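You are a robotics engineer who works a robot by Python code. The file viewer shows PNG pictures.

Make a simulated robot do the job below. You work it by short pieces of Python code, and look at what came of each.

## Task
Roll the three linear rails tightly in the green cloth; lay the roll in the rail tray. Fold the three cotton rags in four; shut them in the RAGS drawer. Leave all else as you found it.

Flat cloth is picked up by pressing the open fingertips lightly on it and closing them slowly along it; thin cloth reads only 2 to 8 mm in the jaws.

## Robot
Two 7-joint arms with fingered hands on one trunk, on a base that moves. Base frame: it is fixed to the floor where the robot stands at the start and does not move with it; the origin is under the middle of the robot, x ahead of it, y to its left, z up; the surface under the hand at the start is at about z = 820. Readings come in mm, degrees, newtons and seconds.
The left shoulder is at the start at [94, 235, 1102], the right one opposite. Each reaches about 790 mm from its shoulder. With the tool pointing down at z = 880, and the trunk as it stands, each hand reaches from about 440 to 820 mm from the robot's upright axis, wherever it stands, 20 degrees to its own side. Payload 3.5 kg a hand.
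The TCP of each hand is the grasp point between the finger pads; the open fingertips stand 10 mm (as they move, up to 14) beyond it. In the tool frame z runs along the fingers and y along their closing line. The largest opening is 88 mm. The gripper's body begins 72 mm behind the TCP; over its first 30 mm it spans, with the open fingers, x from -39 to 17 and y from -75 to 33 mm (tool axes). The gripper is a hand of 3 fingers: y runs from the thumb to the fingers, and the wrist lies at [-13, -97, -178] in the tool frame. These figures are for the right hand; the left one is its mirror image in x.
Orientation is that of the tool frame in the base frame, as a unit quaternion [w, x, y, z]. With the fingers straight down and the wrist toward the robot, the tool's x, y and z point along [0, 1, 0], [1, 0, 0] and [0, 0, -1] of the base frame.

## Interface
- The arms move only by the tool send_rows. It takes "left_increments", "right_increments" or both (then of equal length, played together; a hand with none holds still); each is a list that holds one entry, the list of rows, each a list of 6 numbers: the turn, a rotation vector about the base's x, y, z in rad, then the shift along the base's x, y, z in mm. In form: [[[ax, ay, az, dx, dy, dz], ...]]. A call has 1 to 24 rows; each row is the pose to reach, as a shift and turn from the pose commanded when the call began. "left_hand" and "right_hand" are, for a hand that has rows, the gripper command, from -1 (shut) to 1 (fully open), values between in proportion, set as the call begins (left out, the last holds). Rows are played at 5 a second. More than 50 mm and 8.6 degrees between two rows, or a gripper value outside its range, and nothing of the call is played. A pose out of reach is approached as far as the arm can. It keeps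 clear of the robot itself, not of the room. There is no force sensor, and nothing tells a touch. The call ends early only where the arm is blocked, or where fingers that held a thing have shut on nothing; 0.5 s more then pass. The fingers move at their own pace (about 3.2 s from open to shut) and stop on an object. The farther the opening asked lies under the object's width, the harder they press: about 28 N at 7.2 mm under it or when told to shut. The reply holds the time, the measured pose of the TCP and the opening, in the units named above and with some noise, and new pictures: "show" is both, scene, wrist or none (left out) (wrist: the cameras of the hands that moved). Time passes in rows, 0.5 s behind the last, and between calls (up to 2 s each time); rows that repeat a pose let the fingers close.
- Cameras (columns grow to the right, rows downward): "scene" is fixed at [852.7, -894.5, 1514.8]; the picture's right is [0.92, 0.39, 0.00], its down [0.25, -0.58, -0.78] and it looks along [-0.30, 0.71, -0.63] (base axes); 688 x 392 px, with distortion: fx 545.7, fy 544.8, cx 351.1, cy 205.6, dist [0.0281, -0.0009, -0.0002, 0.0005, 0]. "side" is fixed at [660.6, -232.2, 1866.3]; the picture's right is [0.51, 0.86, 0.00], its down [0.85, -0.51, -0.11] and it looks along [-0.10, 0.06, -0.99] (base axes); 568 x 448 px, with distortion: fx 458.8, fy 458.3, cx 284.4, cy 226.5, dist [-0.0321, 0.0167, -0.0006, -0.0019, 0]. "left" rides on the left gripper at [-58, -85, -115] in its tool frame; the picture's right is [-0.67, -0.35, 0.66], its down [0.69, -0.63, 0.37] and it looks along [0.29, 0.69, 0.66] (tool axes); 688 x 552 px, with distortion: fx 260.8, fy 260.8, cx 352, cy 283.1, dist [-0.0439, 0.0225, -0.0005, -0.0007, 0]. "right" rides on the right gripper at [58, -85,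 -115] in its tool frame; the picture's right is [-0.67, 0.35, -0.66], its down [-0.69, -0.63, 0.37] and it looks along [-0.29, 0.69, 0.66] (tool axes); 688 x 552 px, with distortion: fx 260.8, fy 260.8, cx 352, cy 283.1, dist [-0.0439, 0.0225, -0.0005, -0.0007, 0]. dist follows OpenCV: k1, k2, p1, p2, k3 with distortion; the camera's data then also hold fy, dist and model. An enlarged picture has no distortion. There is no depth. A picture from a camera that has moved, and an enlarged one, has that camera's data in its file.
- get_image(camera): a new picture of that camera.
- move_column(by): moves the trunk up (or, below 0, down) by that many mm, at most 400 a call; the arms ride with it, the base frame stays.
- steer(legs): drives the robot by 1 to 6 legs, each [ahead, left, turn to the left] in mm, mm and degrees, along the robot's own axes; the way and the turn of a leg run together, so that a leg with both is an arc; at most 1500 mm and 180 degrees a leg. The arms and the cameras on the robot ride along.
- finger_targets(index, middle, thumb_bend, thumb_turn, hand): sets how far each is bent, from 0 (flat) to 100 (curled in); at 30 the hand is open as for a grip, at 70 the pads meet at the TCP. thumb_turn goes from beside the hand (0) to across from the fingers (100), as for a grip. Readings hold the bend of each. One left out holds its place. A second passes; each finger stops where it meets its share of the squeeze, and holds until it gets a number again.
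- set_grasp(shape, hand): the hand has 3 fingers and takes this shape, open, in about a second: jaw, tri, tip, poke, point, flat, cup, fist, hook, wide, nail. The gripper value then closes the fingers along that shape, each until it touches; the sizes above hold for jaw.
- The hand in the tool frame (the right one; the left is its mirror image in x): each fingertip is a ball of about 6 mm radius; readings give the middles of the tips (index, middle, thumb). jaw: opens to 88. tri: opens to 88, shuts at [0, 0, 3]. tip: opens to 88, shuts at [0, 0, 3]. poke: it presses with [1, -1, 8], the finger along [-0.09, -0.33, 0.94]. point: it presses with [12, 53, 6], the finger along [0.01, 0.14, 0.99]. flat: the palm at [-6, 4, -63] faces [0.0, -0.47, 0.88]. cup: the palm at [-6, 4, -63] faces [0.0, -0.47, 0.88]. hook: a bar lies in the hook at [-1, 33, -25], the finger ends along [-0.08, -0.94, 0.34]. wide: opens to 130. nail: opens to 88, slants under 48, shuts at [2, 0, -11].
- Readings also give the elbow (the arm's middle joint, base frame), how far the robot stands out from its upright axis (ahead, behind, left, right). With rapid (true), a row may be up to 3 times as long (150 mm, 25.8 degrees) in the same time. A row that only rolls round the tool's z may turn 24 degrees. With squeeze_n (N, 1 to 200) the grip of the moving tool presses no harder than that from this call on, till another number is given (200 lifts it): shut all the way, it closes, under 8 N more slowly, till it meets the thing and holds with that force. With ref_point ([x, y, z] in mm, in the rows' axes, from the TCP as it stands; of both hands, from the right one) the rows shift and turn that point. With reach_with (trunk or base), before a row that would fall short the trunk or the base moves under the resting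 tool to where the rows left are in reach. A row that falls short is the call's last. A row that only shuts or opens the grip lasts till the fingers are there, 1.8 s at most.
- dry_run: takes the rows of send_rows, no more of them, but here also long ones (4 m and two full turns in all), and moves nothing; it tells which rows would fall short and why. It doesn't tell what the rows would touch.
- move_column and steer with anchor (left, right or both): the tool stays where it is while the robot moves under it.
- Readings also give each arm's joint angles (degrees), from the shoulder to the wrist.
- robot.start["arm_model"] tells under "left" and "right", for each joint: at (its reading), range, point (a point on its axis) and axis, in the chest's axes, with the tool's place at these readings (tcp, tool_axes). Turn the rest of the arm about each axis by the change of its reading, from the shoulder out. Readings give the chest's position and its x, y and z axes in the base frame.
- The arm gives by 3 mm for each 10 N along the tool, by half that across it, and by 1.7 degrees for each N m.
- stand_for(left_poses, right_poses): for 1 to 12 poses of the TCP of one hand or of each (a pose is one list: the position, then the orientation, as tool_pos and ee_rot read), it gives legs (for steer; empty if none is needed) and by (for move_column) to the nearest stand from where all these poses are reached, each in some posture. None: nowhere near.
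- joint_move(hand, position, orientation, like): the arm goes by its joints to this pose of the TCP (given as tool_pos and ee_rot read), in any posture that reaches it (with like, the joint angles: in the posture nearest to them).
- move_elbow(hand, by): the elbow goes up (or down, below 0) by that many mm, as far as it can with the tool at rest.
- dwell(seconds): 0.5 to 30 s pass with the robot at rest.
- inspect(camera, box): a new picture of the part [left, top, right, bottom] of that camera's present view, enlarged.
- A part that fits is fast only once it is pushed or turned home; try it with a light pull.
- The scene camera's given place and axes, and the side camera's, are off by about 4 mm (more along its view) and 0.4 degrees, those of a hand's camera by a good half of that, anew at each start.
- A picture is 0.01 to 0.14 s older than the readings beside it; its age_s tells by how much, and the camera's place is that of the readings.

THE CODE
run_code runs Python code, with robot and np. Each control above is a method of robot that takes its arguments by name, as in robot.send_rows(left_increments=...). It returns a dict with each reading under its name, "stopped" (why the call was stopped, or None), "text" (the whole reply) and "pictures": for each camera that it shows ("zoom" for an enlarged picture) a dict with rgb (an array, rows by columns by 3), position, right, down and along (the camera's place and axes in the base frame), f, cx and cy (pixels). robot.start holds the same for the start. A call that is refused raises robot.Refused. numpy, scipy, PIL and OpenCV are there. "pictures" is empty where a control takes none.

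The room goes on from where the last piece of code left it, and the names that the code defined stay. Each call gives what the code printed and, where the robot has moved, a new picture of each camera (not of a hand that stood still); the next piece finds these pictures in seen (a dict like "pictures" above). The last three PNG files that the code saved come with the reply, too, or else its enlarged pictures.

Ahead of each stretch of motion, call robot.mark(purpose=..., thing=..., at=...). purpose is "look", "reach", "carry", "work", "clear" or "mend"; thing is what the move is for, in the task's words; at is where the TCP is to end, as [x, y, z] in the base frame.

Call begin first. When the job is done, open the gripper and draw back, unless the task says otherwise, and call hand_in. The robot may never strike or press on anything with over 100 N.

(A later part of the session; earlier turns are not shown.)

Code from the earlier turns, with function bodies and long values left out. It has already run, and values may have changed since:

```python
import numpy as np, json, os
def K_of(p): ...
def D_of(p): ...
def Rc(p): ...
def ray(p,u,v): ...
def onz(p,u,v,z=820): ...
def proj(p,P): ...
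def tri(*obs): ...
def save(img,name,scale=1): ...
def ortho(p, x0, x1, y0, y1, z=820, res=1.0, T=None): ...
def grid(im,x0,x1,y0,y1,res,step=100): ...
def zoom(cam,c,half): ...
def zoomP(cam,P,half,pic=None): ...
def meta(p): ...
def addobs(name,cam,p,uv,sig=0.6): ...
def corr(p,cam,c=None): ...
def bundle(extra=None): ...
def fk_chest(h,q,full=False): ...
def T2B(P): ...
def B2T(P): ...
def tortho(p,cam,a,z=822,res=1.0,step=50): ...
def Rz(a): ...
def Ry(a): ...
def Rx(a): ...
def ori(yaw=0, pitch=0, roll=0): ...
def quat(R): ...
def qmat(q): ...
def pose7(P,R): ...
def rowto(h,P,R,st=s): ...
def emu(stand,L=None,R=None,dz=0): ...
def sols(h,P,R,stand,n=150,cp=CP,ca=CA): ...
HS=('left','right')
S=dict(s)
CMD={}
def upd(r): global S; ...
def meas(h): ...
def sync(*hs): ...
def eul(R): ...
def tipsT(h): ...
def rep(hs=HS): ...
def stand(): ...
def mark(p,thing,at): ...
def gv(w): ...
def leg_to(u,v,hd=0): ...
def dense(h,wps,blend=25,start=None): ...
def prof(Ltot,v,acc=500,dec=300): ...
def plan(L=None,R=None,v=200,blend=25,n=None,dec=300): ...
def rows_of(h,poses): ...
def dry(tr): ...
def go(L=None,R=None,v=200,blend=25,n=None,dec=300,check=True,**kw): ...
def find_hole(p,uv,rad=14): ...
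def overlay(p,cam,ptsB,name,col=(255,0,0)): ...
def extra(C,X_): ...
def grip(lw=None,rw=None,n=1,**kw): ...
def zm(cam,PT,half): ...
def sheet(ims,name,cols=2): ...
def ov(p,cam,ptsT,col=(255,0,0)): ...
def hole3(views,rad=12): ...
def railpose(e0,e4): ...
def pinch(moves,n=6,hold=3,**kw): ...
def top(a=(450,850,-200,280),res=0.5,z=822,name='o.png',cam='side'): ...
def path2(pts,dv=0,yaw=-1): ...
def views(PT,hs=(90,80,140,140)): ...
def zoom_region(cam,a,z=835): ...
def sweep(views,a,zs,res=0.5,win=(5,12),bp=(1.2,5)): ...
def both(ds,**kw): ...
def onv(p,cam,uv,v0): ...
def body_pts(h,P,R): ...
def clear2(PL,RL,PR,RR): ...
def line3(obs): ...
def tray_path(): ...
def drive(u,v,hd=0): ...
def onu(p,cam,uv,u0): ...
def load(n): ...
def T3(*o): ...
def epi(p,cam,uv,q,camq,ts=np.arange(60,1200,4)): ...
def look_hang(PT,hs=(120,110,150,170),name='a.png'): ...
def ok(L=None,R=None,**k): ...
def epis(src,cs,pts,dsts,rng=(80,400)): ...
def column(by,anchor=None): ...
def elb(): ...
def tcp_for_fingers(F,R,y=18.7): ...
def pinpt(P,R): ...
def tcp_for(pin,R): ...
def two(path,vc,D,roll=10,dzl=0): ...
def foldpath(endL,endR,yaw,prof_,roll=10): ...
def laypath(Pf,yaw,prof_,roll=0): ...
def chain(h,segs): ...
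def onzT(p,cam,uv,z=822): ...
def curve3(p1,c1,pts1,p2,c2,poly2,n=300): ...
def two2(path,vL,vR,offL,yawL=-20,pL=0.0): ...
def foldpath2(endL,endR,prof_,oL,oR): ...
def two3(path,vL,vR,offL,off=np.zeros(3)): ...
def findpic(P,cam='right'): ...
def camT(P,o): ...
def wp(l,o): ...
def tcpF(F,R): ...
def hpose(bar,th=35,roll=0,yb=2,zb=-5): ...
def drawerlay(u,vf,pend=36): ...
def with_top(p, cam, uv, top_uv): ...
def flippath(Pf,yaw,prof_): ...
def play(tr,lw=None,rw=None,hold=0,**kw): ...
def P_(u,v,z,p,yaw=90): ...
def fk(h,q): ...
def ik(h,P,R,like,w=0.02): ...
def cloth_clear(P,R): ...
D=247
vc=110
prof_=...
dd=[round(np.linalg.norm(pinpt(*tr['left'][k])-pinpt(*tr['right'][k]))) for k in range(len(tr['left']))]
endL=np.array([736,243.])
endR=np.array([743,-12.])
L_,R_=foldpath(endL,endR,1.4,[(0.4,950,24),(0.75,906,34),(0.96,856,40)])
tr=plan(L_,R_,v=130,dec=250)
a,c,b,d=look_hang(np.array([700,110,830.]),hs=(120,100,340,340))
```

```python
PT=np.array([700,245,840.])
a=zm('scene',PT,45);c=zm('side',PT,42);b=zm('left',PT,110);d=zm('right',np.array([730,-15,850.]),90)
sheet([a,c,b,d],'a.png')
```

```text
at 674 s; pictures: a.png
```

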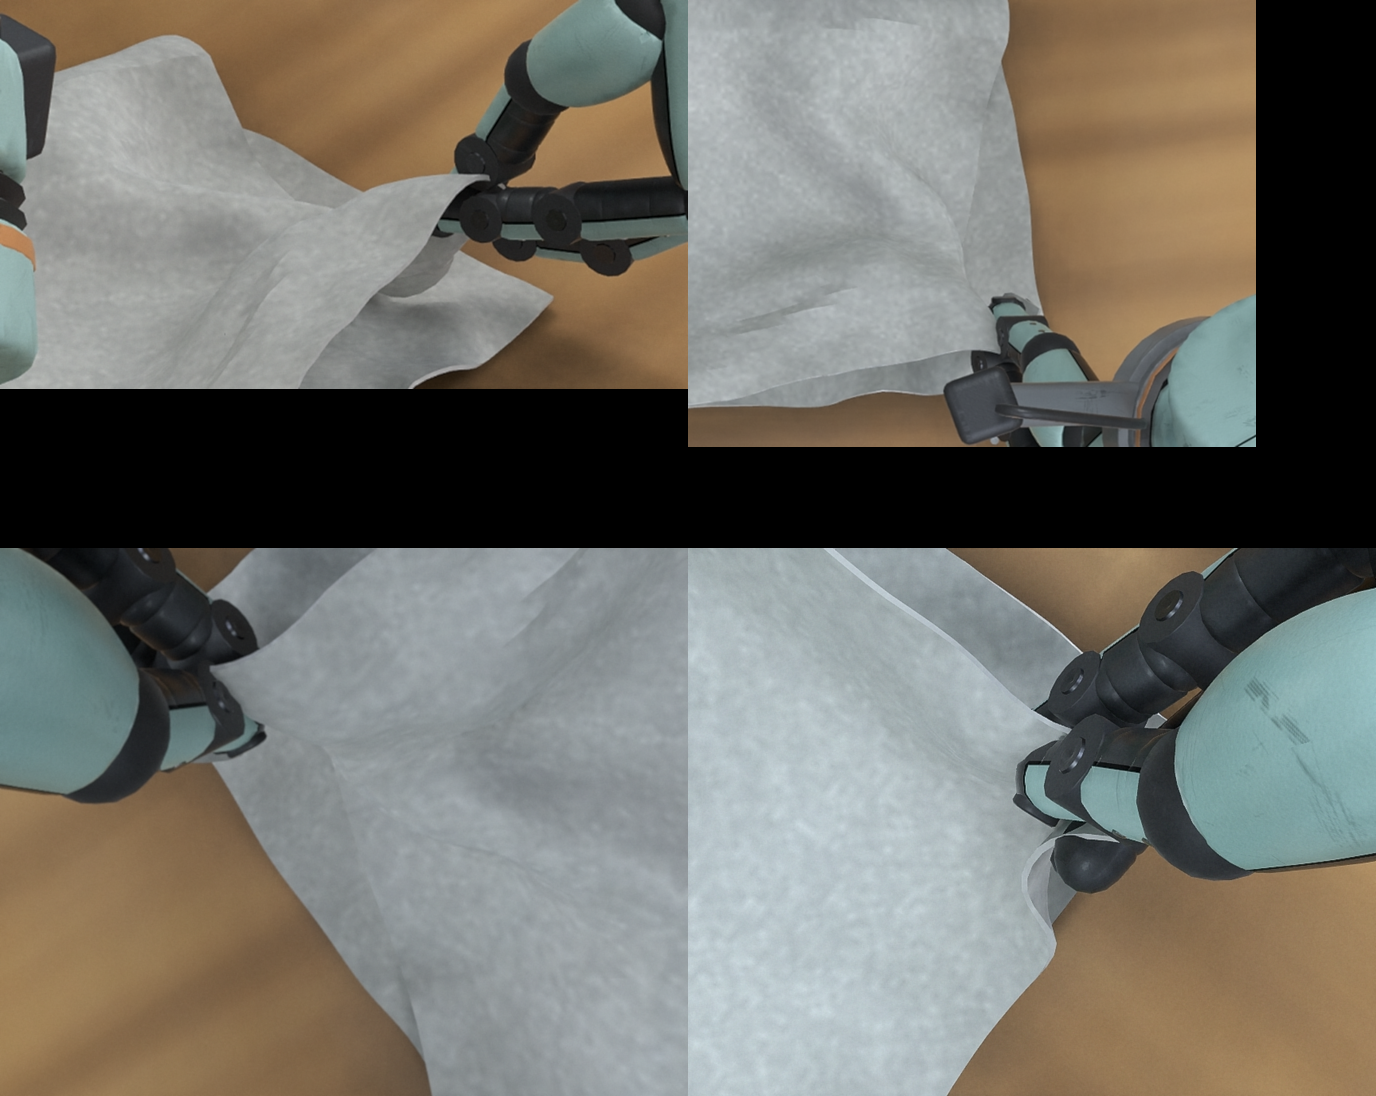

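```python
print(pinpt(*CMD['left']),pinpt(*CMD['right']))
RL=Rx(32)@ori(1.4,40,-10);RL2=Rx(30)@ori(1.4,38,-10);RR=ori(1.4,38,10)
L_=[(tcp_for([737,245,862],RL),RL),(tcp_for([738,244,842],RL2),RL2)]
R_=[(tcp_for([744,-11,841],RR),RR)]
tr=plan(L_,R_,v=150,dec=300)
assert dry(tr)
play(tr);elb();print(S['left_fingertips'],S['right_fingertips']);print(tipsT('left'),tipsT('right'))
PT=np.array([700,245,840.])
a=zm('scene',PT,45);c=zm('side',PT,42);b=zm('left',PT,130);d=zm('side',np.array([690,110,830.]),90)
sheet([a,c,b,d],'a.png')
```

```text
[728.64 242.62 856.  ] [735.36 -12.06 856.  ]
dry(9 rows): every row is in reach
left joints allow a turn about the tool's z of: [70.0, -10.0]
right joints allow a turn about the tool's z of: [70.0, -60.0]
L t=676.6 [744.3 243.7 842.2] ypr [22.4 31.7 25.9] dev [ 1.7 -0.7 -0.3] w 0.0 bend [72.0, 71.0, 70.0, 100.0] q [  79    6  -75   36  100 -112   91]
R t=676.6 [748.5 -13.7 841.3] ypr [ 1.  37.8  9.6] dev [-0.1 -2.3  0.1] w 0.0 bend [67.0, 75.0, 70.0, 100.0] q [  86   44 -109   65  133  -61   48]
elbows [[556.0, 361.0, 1116.0], [556.0, -160.0, 1195.0]]
[[-5.3, -3.2, 1.2], [9.2, 1.3, 3.8], [3.6, -1.0, 2.0]] [[6.0, 5.4, 3.7], [-9.2, -8.0, 0.2], [2.8, 0.1, 2.1]]
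[[741.722 238.077 840.992]
 [741.805 253.445 842.032]
 [741.811 247.149 842.535]] [[750.984  -7.137 835.9  ]
 [741.239 -22.887 844.835]
 [747.499 -10.623 839.973]]
at 677 s; pictures: scene, right, left, side, a.png
```

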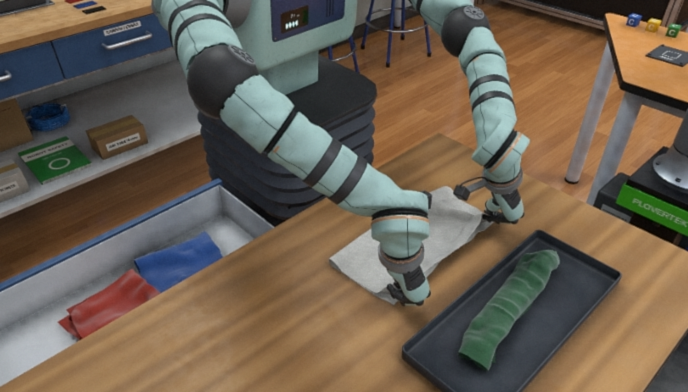

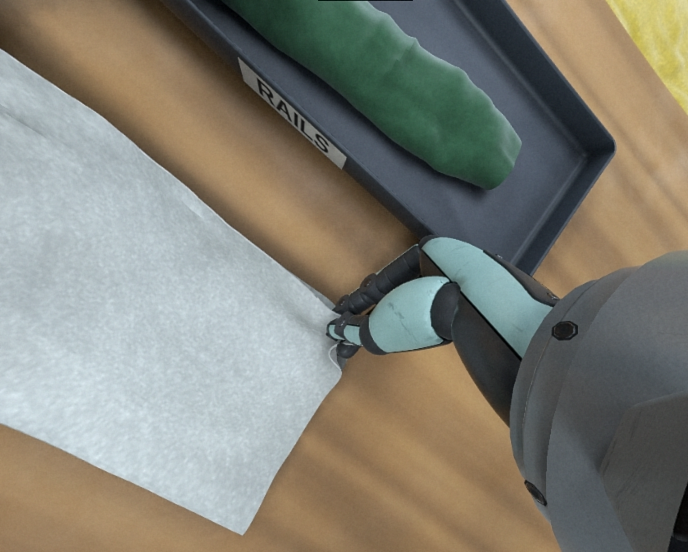

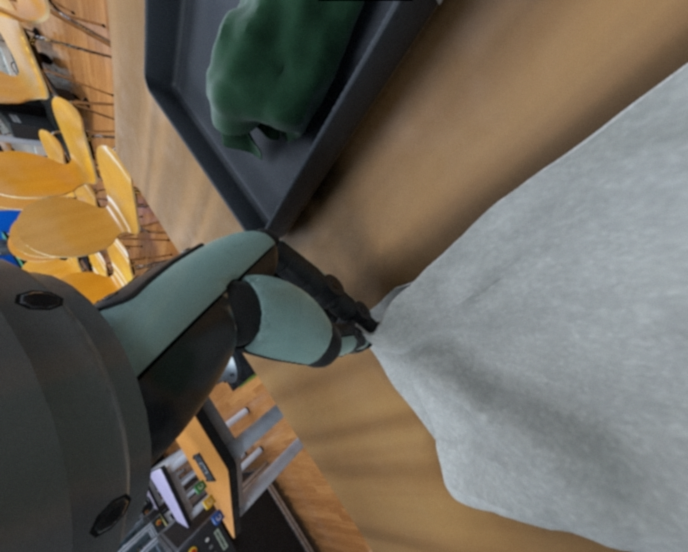

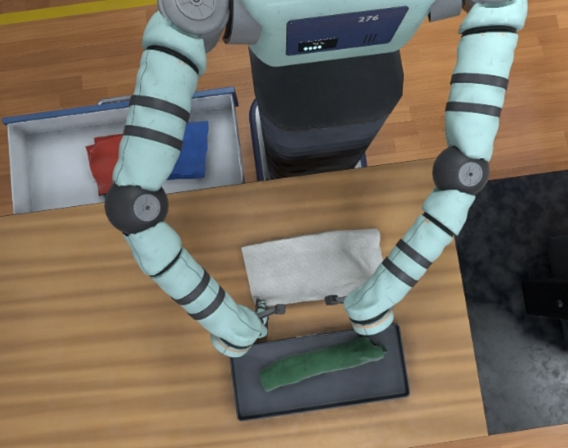

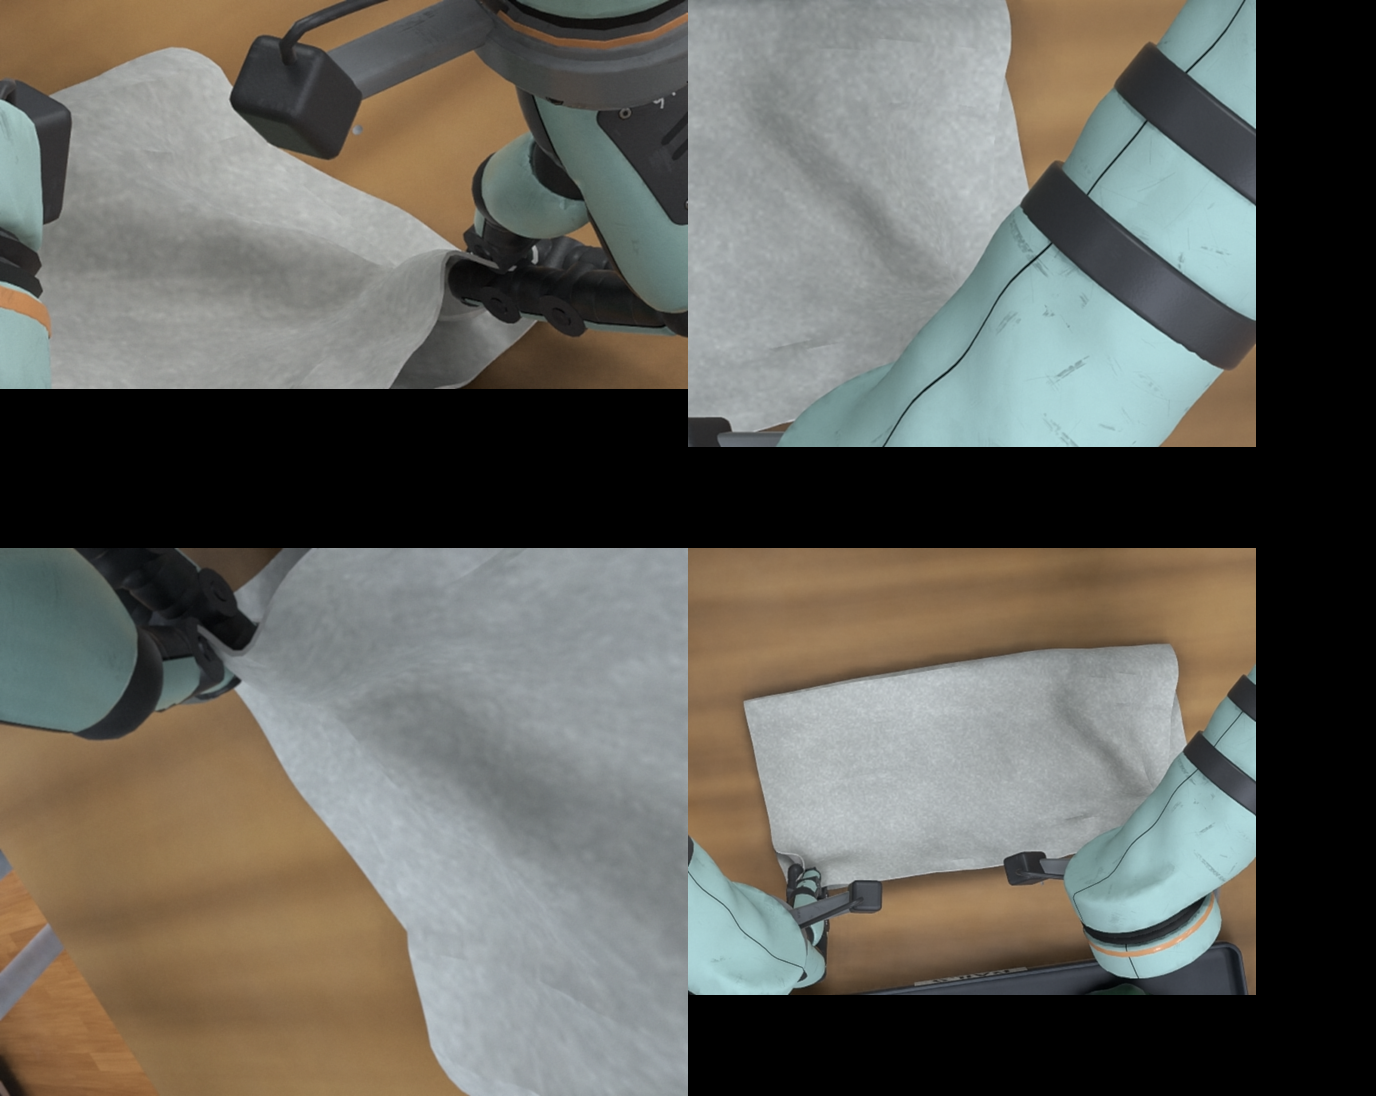

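```python
PL,RL=CMD['left'];PR,RR=CMD['right']
L_=[(PL+np.array([14,2,4]),RL),(PL+np.array([20,8,35]),ori(12,28,8)),(np.array([690,330,960.]),ori(0,5,-15))]
R_=[(PR+np.array([17,-2,4]),RR),(PR+np.array([22,-6,35]),ori(6,32,10)),(np.array([705,-90,965.]),ori(40,10,8))]
assert ok(L_,R_,v=170)
mark('clear','grey rag',[705,-90,965])
play({'left':[(PL+np.array([0,0,k]),RL) for k in(0.5,1,2)],'right':[(PR+np.array([0,0,k]),RR) for k in(0.5,1,2)]},lw=18,rw=18)
go(L_,R_,v=170,blend=12);elb()
top((560,800,-90,310),0.5,name='t.png')
a=zm('scene',np.array([680,110,825.]),100);b=zm('left',np.array([680,220,825.]),150);d=zm('right',np.array([680,50,825.]),150);c=zm('scene',np.array([680,230,825.]),45)
sheet([a,c,b,d],'a.png')
```

```text
left joints allow a turn about the tool's z of: [70.0, -10.0]
right joints allow a turn about the tool's z of: [70.0, -60.0]
L t=679.1 [742.6 244.4 844.5] ypr [22.5 31.6 26. ] dev [ 0.  -0.1  0. ] w 19.6 bend [62.0, 62.0, 61.0, 100.0] q [  79    7  -75   38  100 -112   93]
R t=679.1 [748.6 -14.  842.9] ypr [ 1.  37.8  9.6] dev [-0.  -2.6 -0.3] w 18.5 bend [62.0, 62.0, 61.0, 100.0] q [  86   44 -109   65  133  -61   48]
dry(11 rows): every row is in reach
left joints allow a turn about the tool's z of: [150.0, -50.0]
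right joints allow a turn about the tool's z of: [150.0, -70.0]
L t=682.2 [689.9 330.6 960.3] ypr [ -0.1   5.3 -15. ] dev [-0.1  0.6  0.3] w 19.6 bend [62.0, 62.0, 61.0, 100.0] q [ 59  62 -58 121  73 -80 103]
R t=682.2 [704.7 -92.  965.2] ypr [39.8  9.8  8. ] dev [-0.3 -2.   0.2] w 18.5 bend [62.0, 62.0, 61.0, 100.0] q [ 86  81 -96 101 124 -47   3]
elbows [[477.0, 646.0, 1144.0], [443.0, -292.0, 1264.0]]
at 682 s; pictures: scene, right, left, side, t.png, a.png
```

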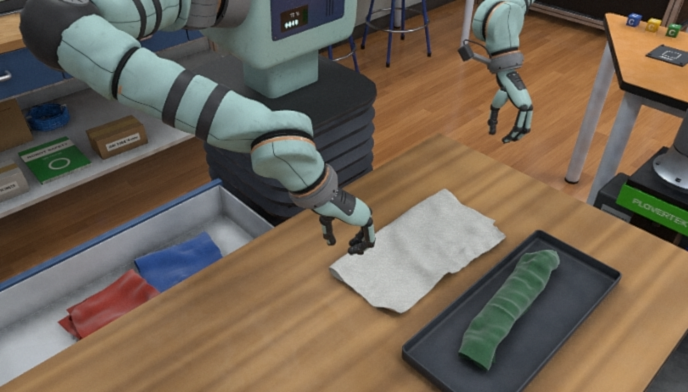

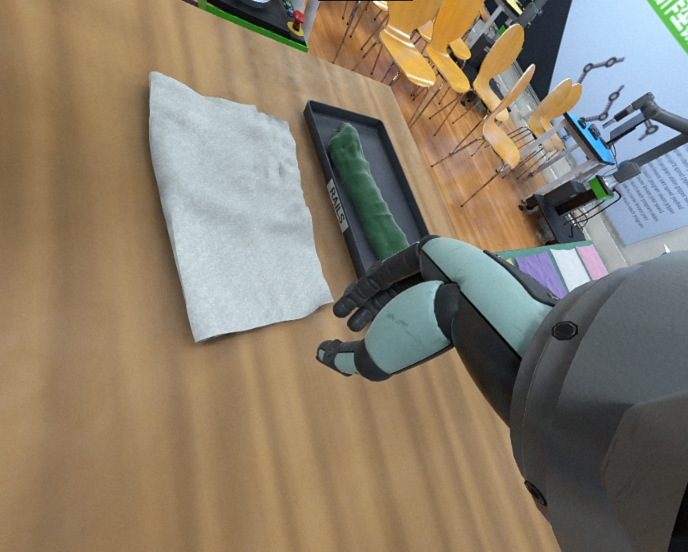

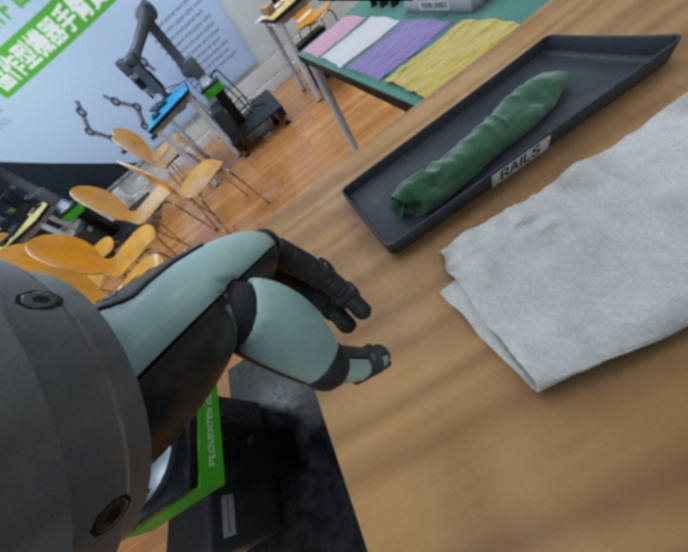

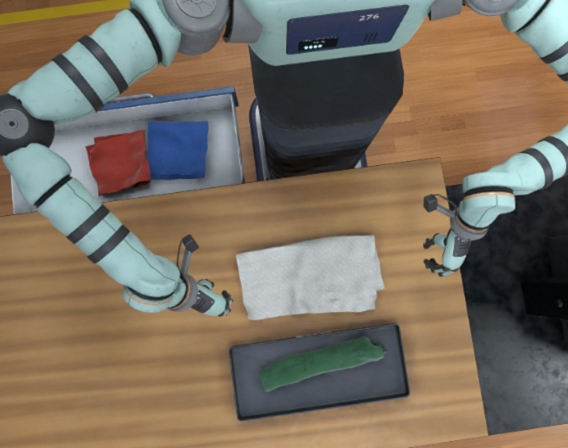

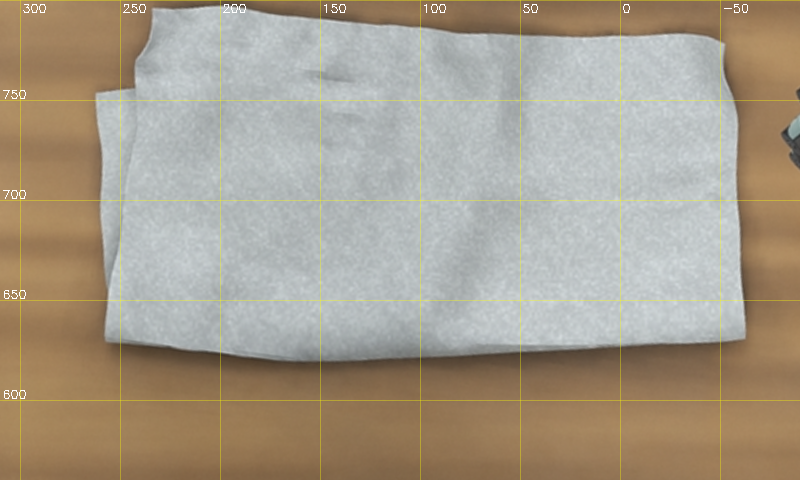

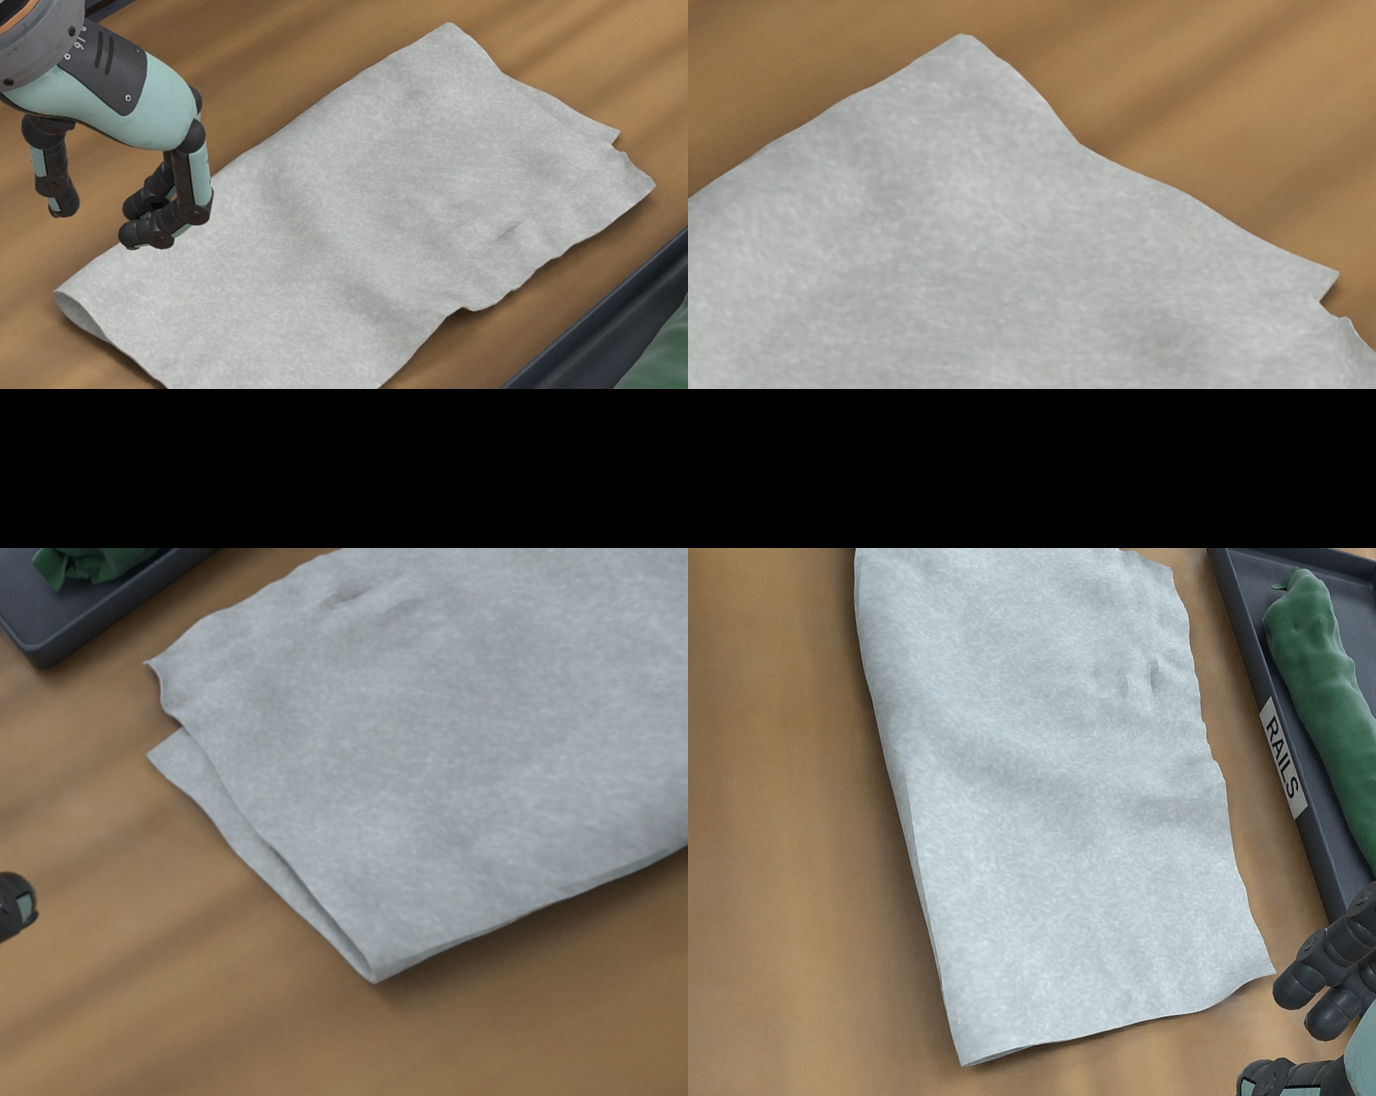

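```python
print(S['left_fingertips'],S['right_fingertips'])
top((600,860,-90,310),0.5,name='t.png')
a=zm('scene',np.array([720,-45,825.]),50);c=zm('scene',np.array([770,100,825.]),60);b=zm('left',np.array([760,230,825.]),80);d=zm('right',np.array([720,-40,825.]),90)
sheet([a,c,b,d],'a.png')
```

```text
[[-5.7, 15.2, 2.5], [9.4, 14.8, 2.7], [0.4, -15.2, 2.6]] [[5.1, 15.0, 3.3], [-8.8, 14.6, 2.6], [-0.3, -16.0, 2.4]]
at 682 s; pictures: t.png, a.png
```

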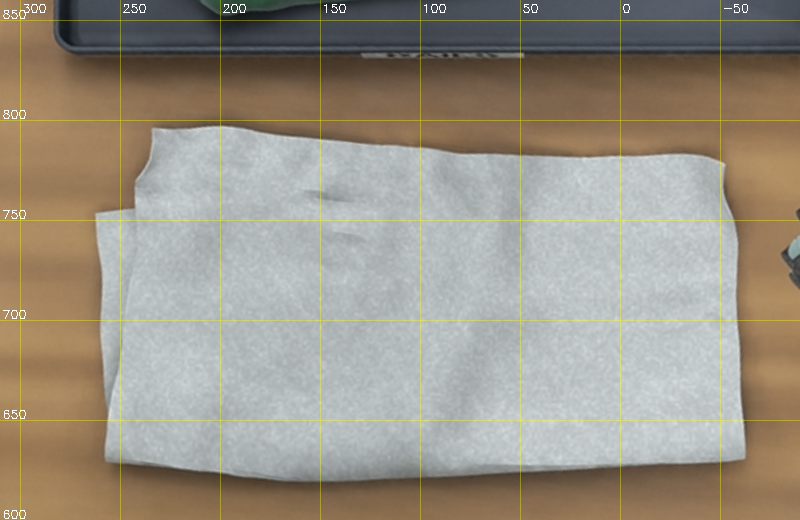

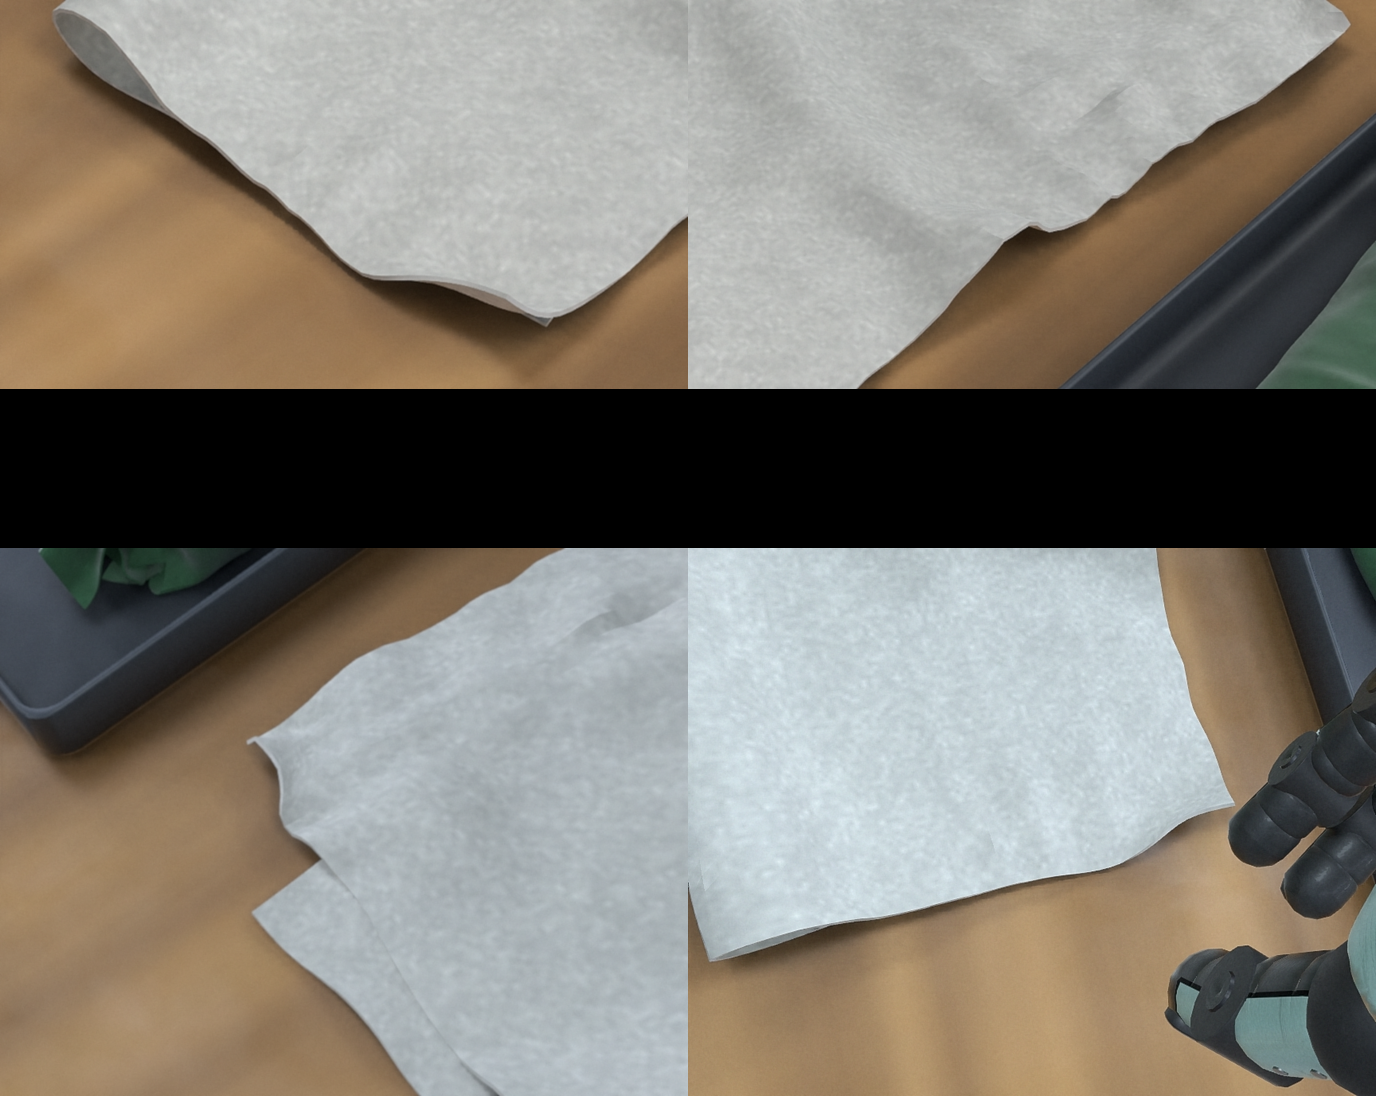

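```python
for z in(822,826,830): print(z,onzT(a,'scene',(548,325),z))
print('top corner',T3((a,'scene',(545,316)),(d,'right',(546,256))))
e=zm('scene',np.array([775,-48,828.]),16);f=zm('right',np.array([775,-48,828.]),35);g=zm('side',np.array([775,-48,828.]),16);h_=zm('left',np.array([775,-48,828.]),35)
sheet([e,g,f,h_],'a.png')
```

```text
822 [778.907 -36.698 822.   ]
826 [780.957 -39.325 826.   ]
830 [783.008 -41.952 830.   ]
top corner (array([782.6, -46.1, 834.4]), array([2.5, 2.5]))
at 682 s; pictures: a.png
```

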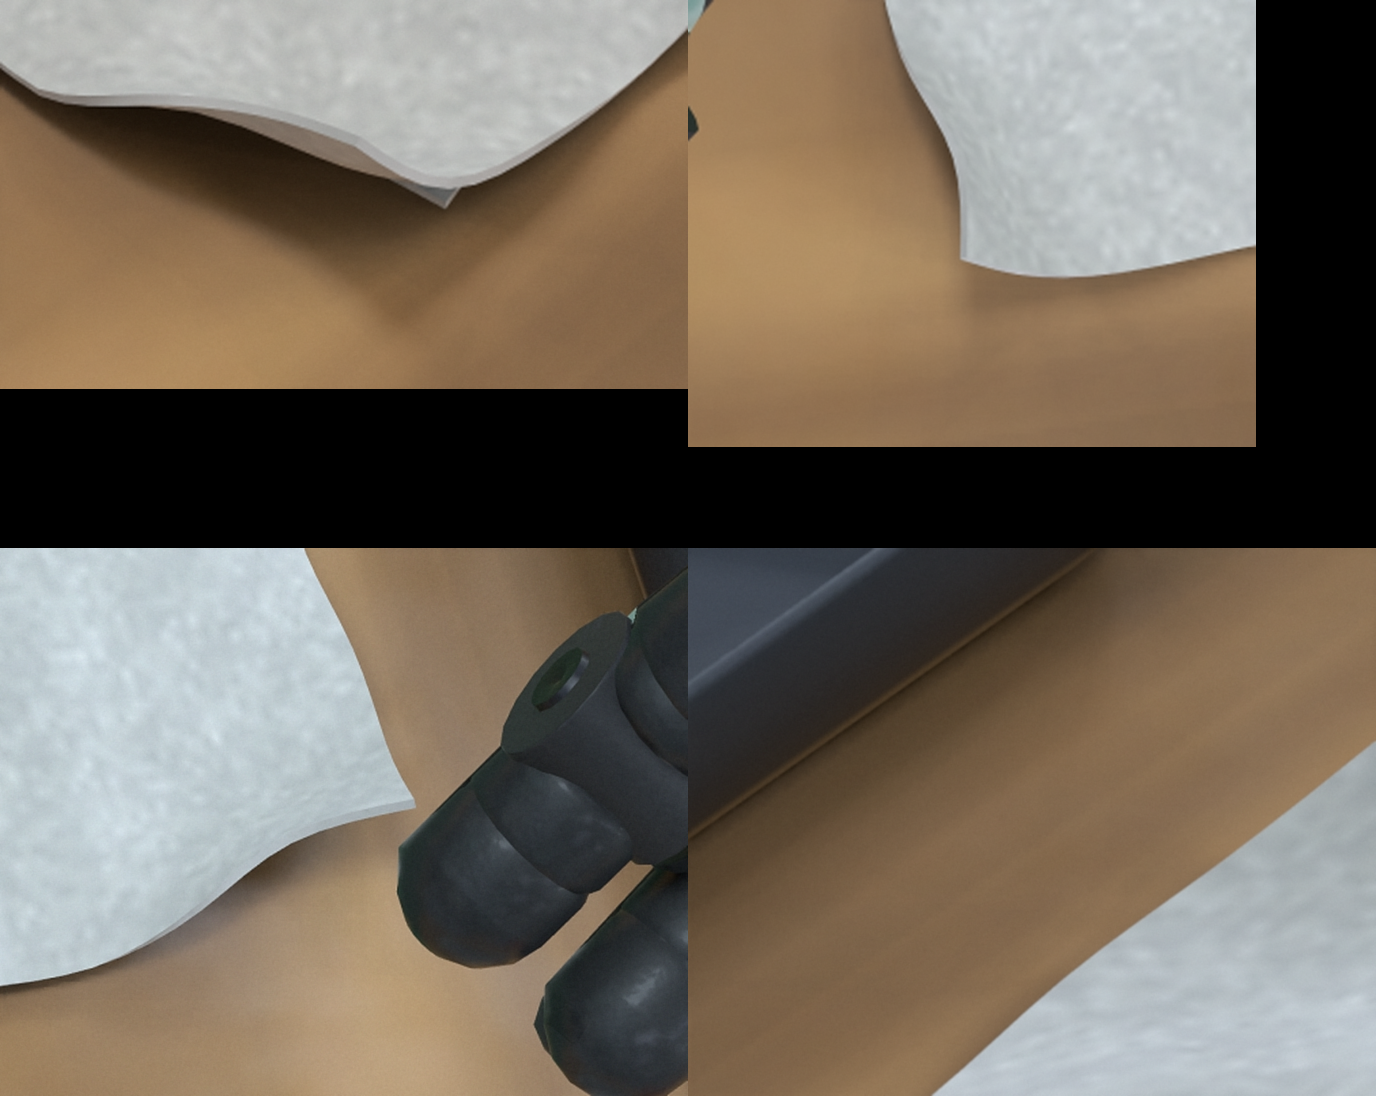

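```python
RL=ori(0,12,0);Fl=np.mean(np.array(S['left_fingertips'])[:2],0)
def tl(F): return (np.array(F,float)-RL@Fl,RL)
seg=[([tl([786,222,885]),tl([790,212,845])],dict(v=200,dec=400)),([tl([790,212,827])],dict(v=40,dec=200)),([tl([757,232,827.3])],dict(v=35,dec=200))]
trL=chain('left',seg)
tr={'left':trL};assert dry(tr)
mark('mend','grey rag',tl([757,232,827.3])[0])
play(tr);print(tipsT('left'));elb()
top((580,860,-90,310),0.5,name='t.png')
a=zm('scene',np.array([700,180,825.]),70);c=zm('scene',np.array([700,100,825.]),110);b=zm('left',np.array([720,200,825.]),220);d=zm('right',np.array([700,130,825.]),120)
sheet([a,c,b,d],'a.png')
```

```text
dry(17 rows): every row is in reach
left joints allow a turn about the tool's z of: [100.0, -80.0]
L t=686.0 [743.  229.  834.2] ypr [-0.3 11.9  0.1] dev [ 0.2 -1.2  1.2] w 19.2 bend [62.0, 62.0, 61.0, 100.0] q [ 66  28 -71  82  68 -86  97]
[[757.356 223.201 828.611]
 [757.002 238.303 828.531]
 [726.19  228.947 835.29 ]]
elbows [[544.0, 490.0, 1083.0], [442.0, -292.0, 1264.0]]
at 686 s; pictures: scene, left, side, t.png, a.png
```

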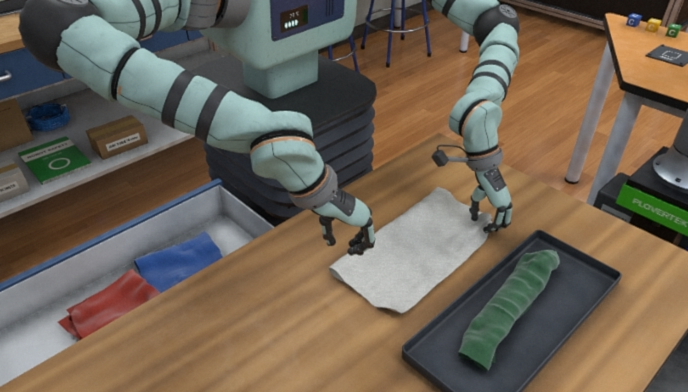

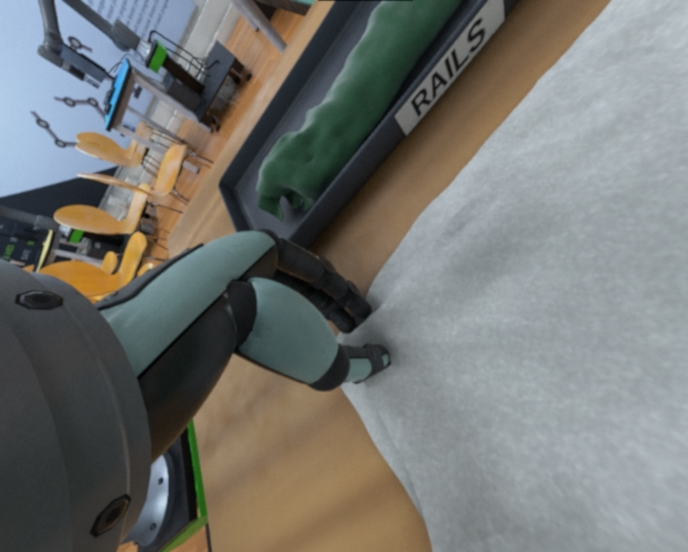

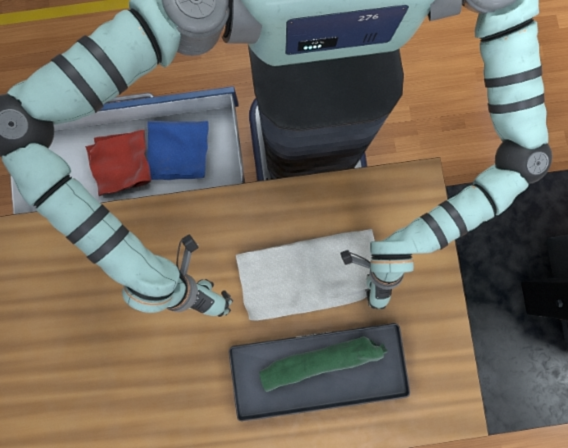

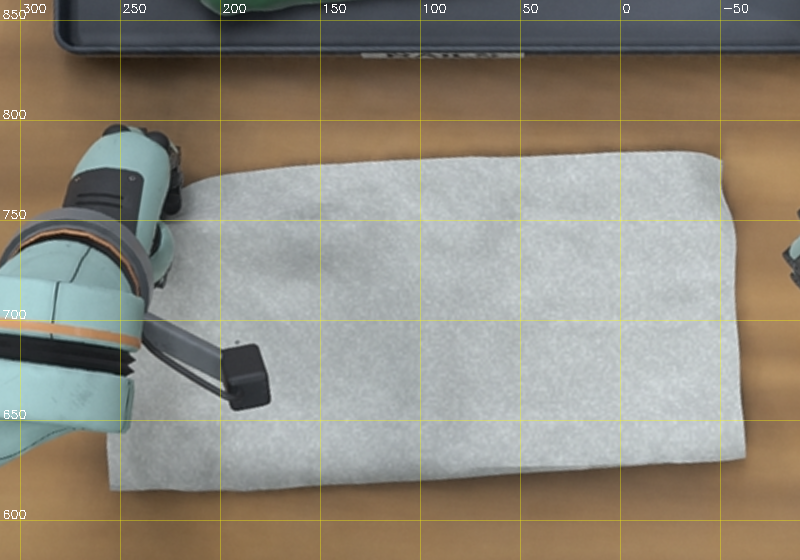

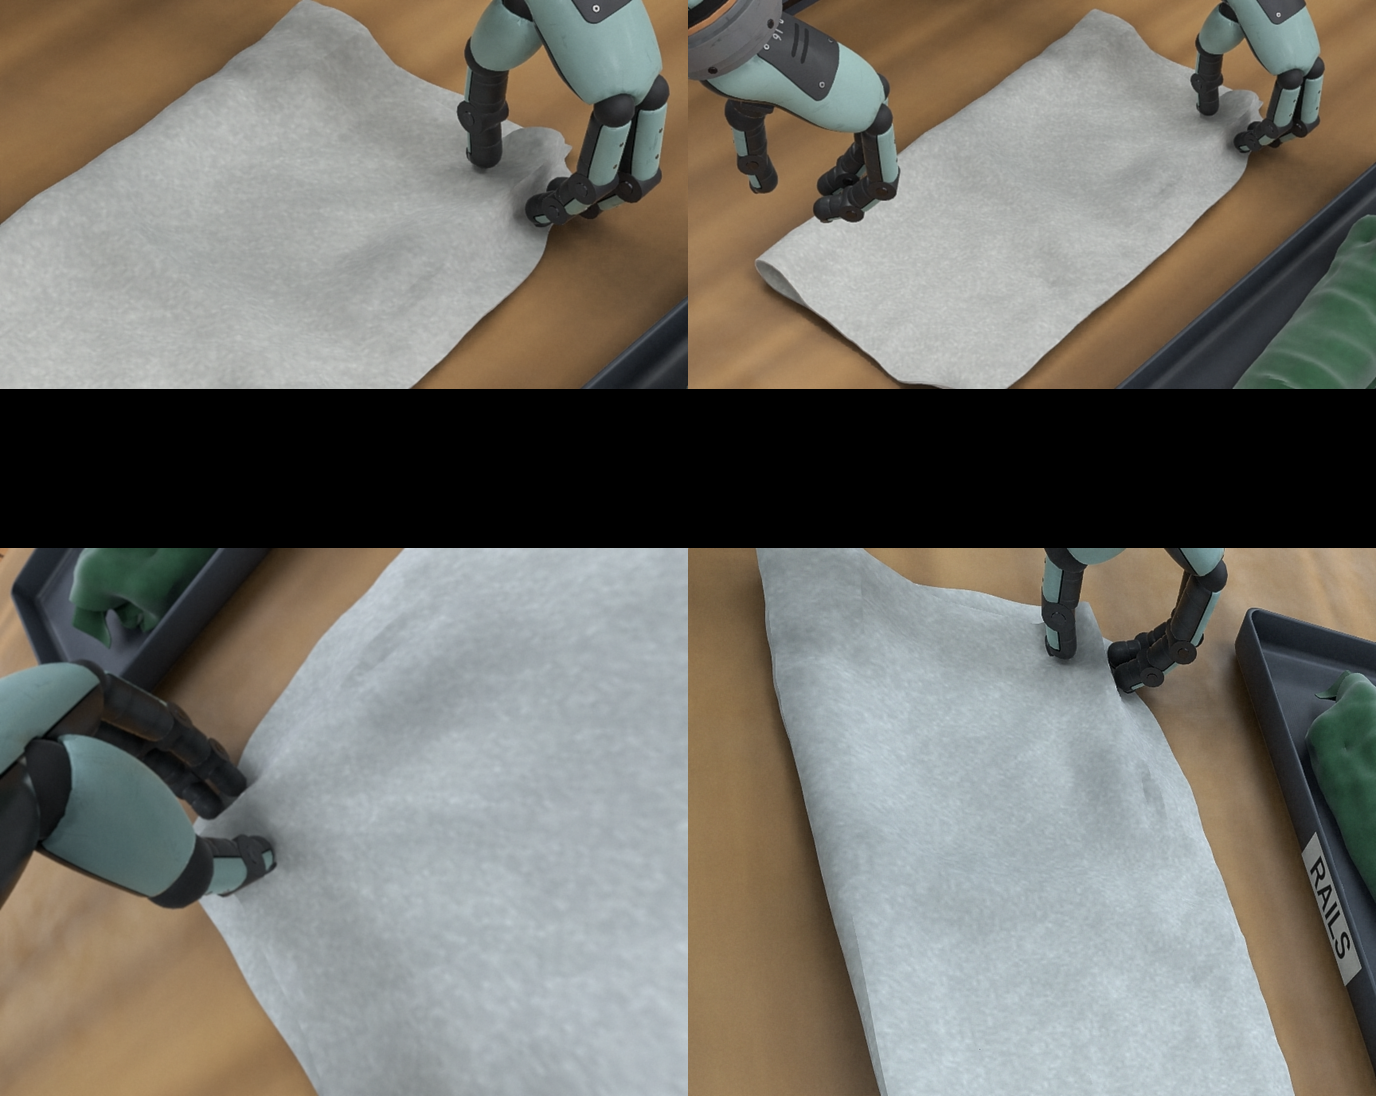

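```python
PL,RL=CMD['left']
mark('clear','grey rag',[640,400,1000])
go(L=[(PL+np.array([0,0,40]),RL),(np.array([700,320,940.]),ori(0,5,-8)),(np.array([640,410,1010.]),ori(0,0,-12))],v=200,blend=18)
elb()
top((580,860,-90,310),0.5,name='t.png')
a=zm('scene',np.array([700,220,825.]),50);c=zm('scene',np.array([700,100,825.]),110);b=zm('left',np.array([700,220,825.]),90);d=zm('right',np.array([700,130,825.]),120)
sheet([a,c,b,d],'a.png')
```

```text
dry(10 rows): every row is in reach
left joints allow a turn about the tool's z of: [130.0, -50.0]
L t=688.7 [ 640.1  410.6 1010.1] ypr [ -0.   -0.1 -12.1] dev [0.1 0.6 0.1] w 19.2 bend [62.0, 62.0, 61.0, 100.0] q [ 54  85 -52 137  74 -72 100]
elbows [[396.0, 707.0, 1212.0], [443.0, -292.0, 1264.0]]
at 689 s; pictures: scene, left, side, t.png, a.png
```

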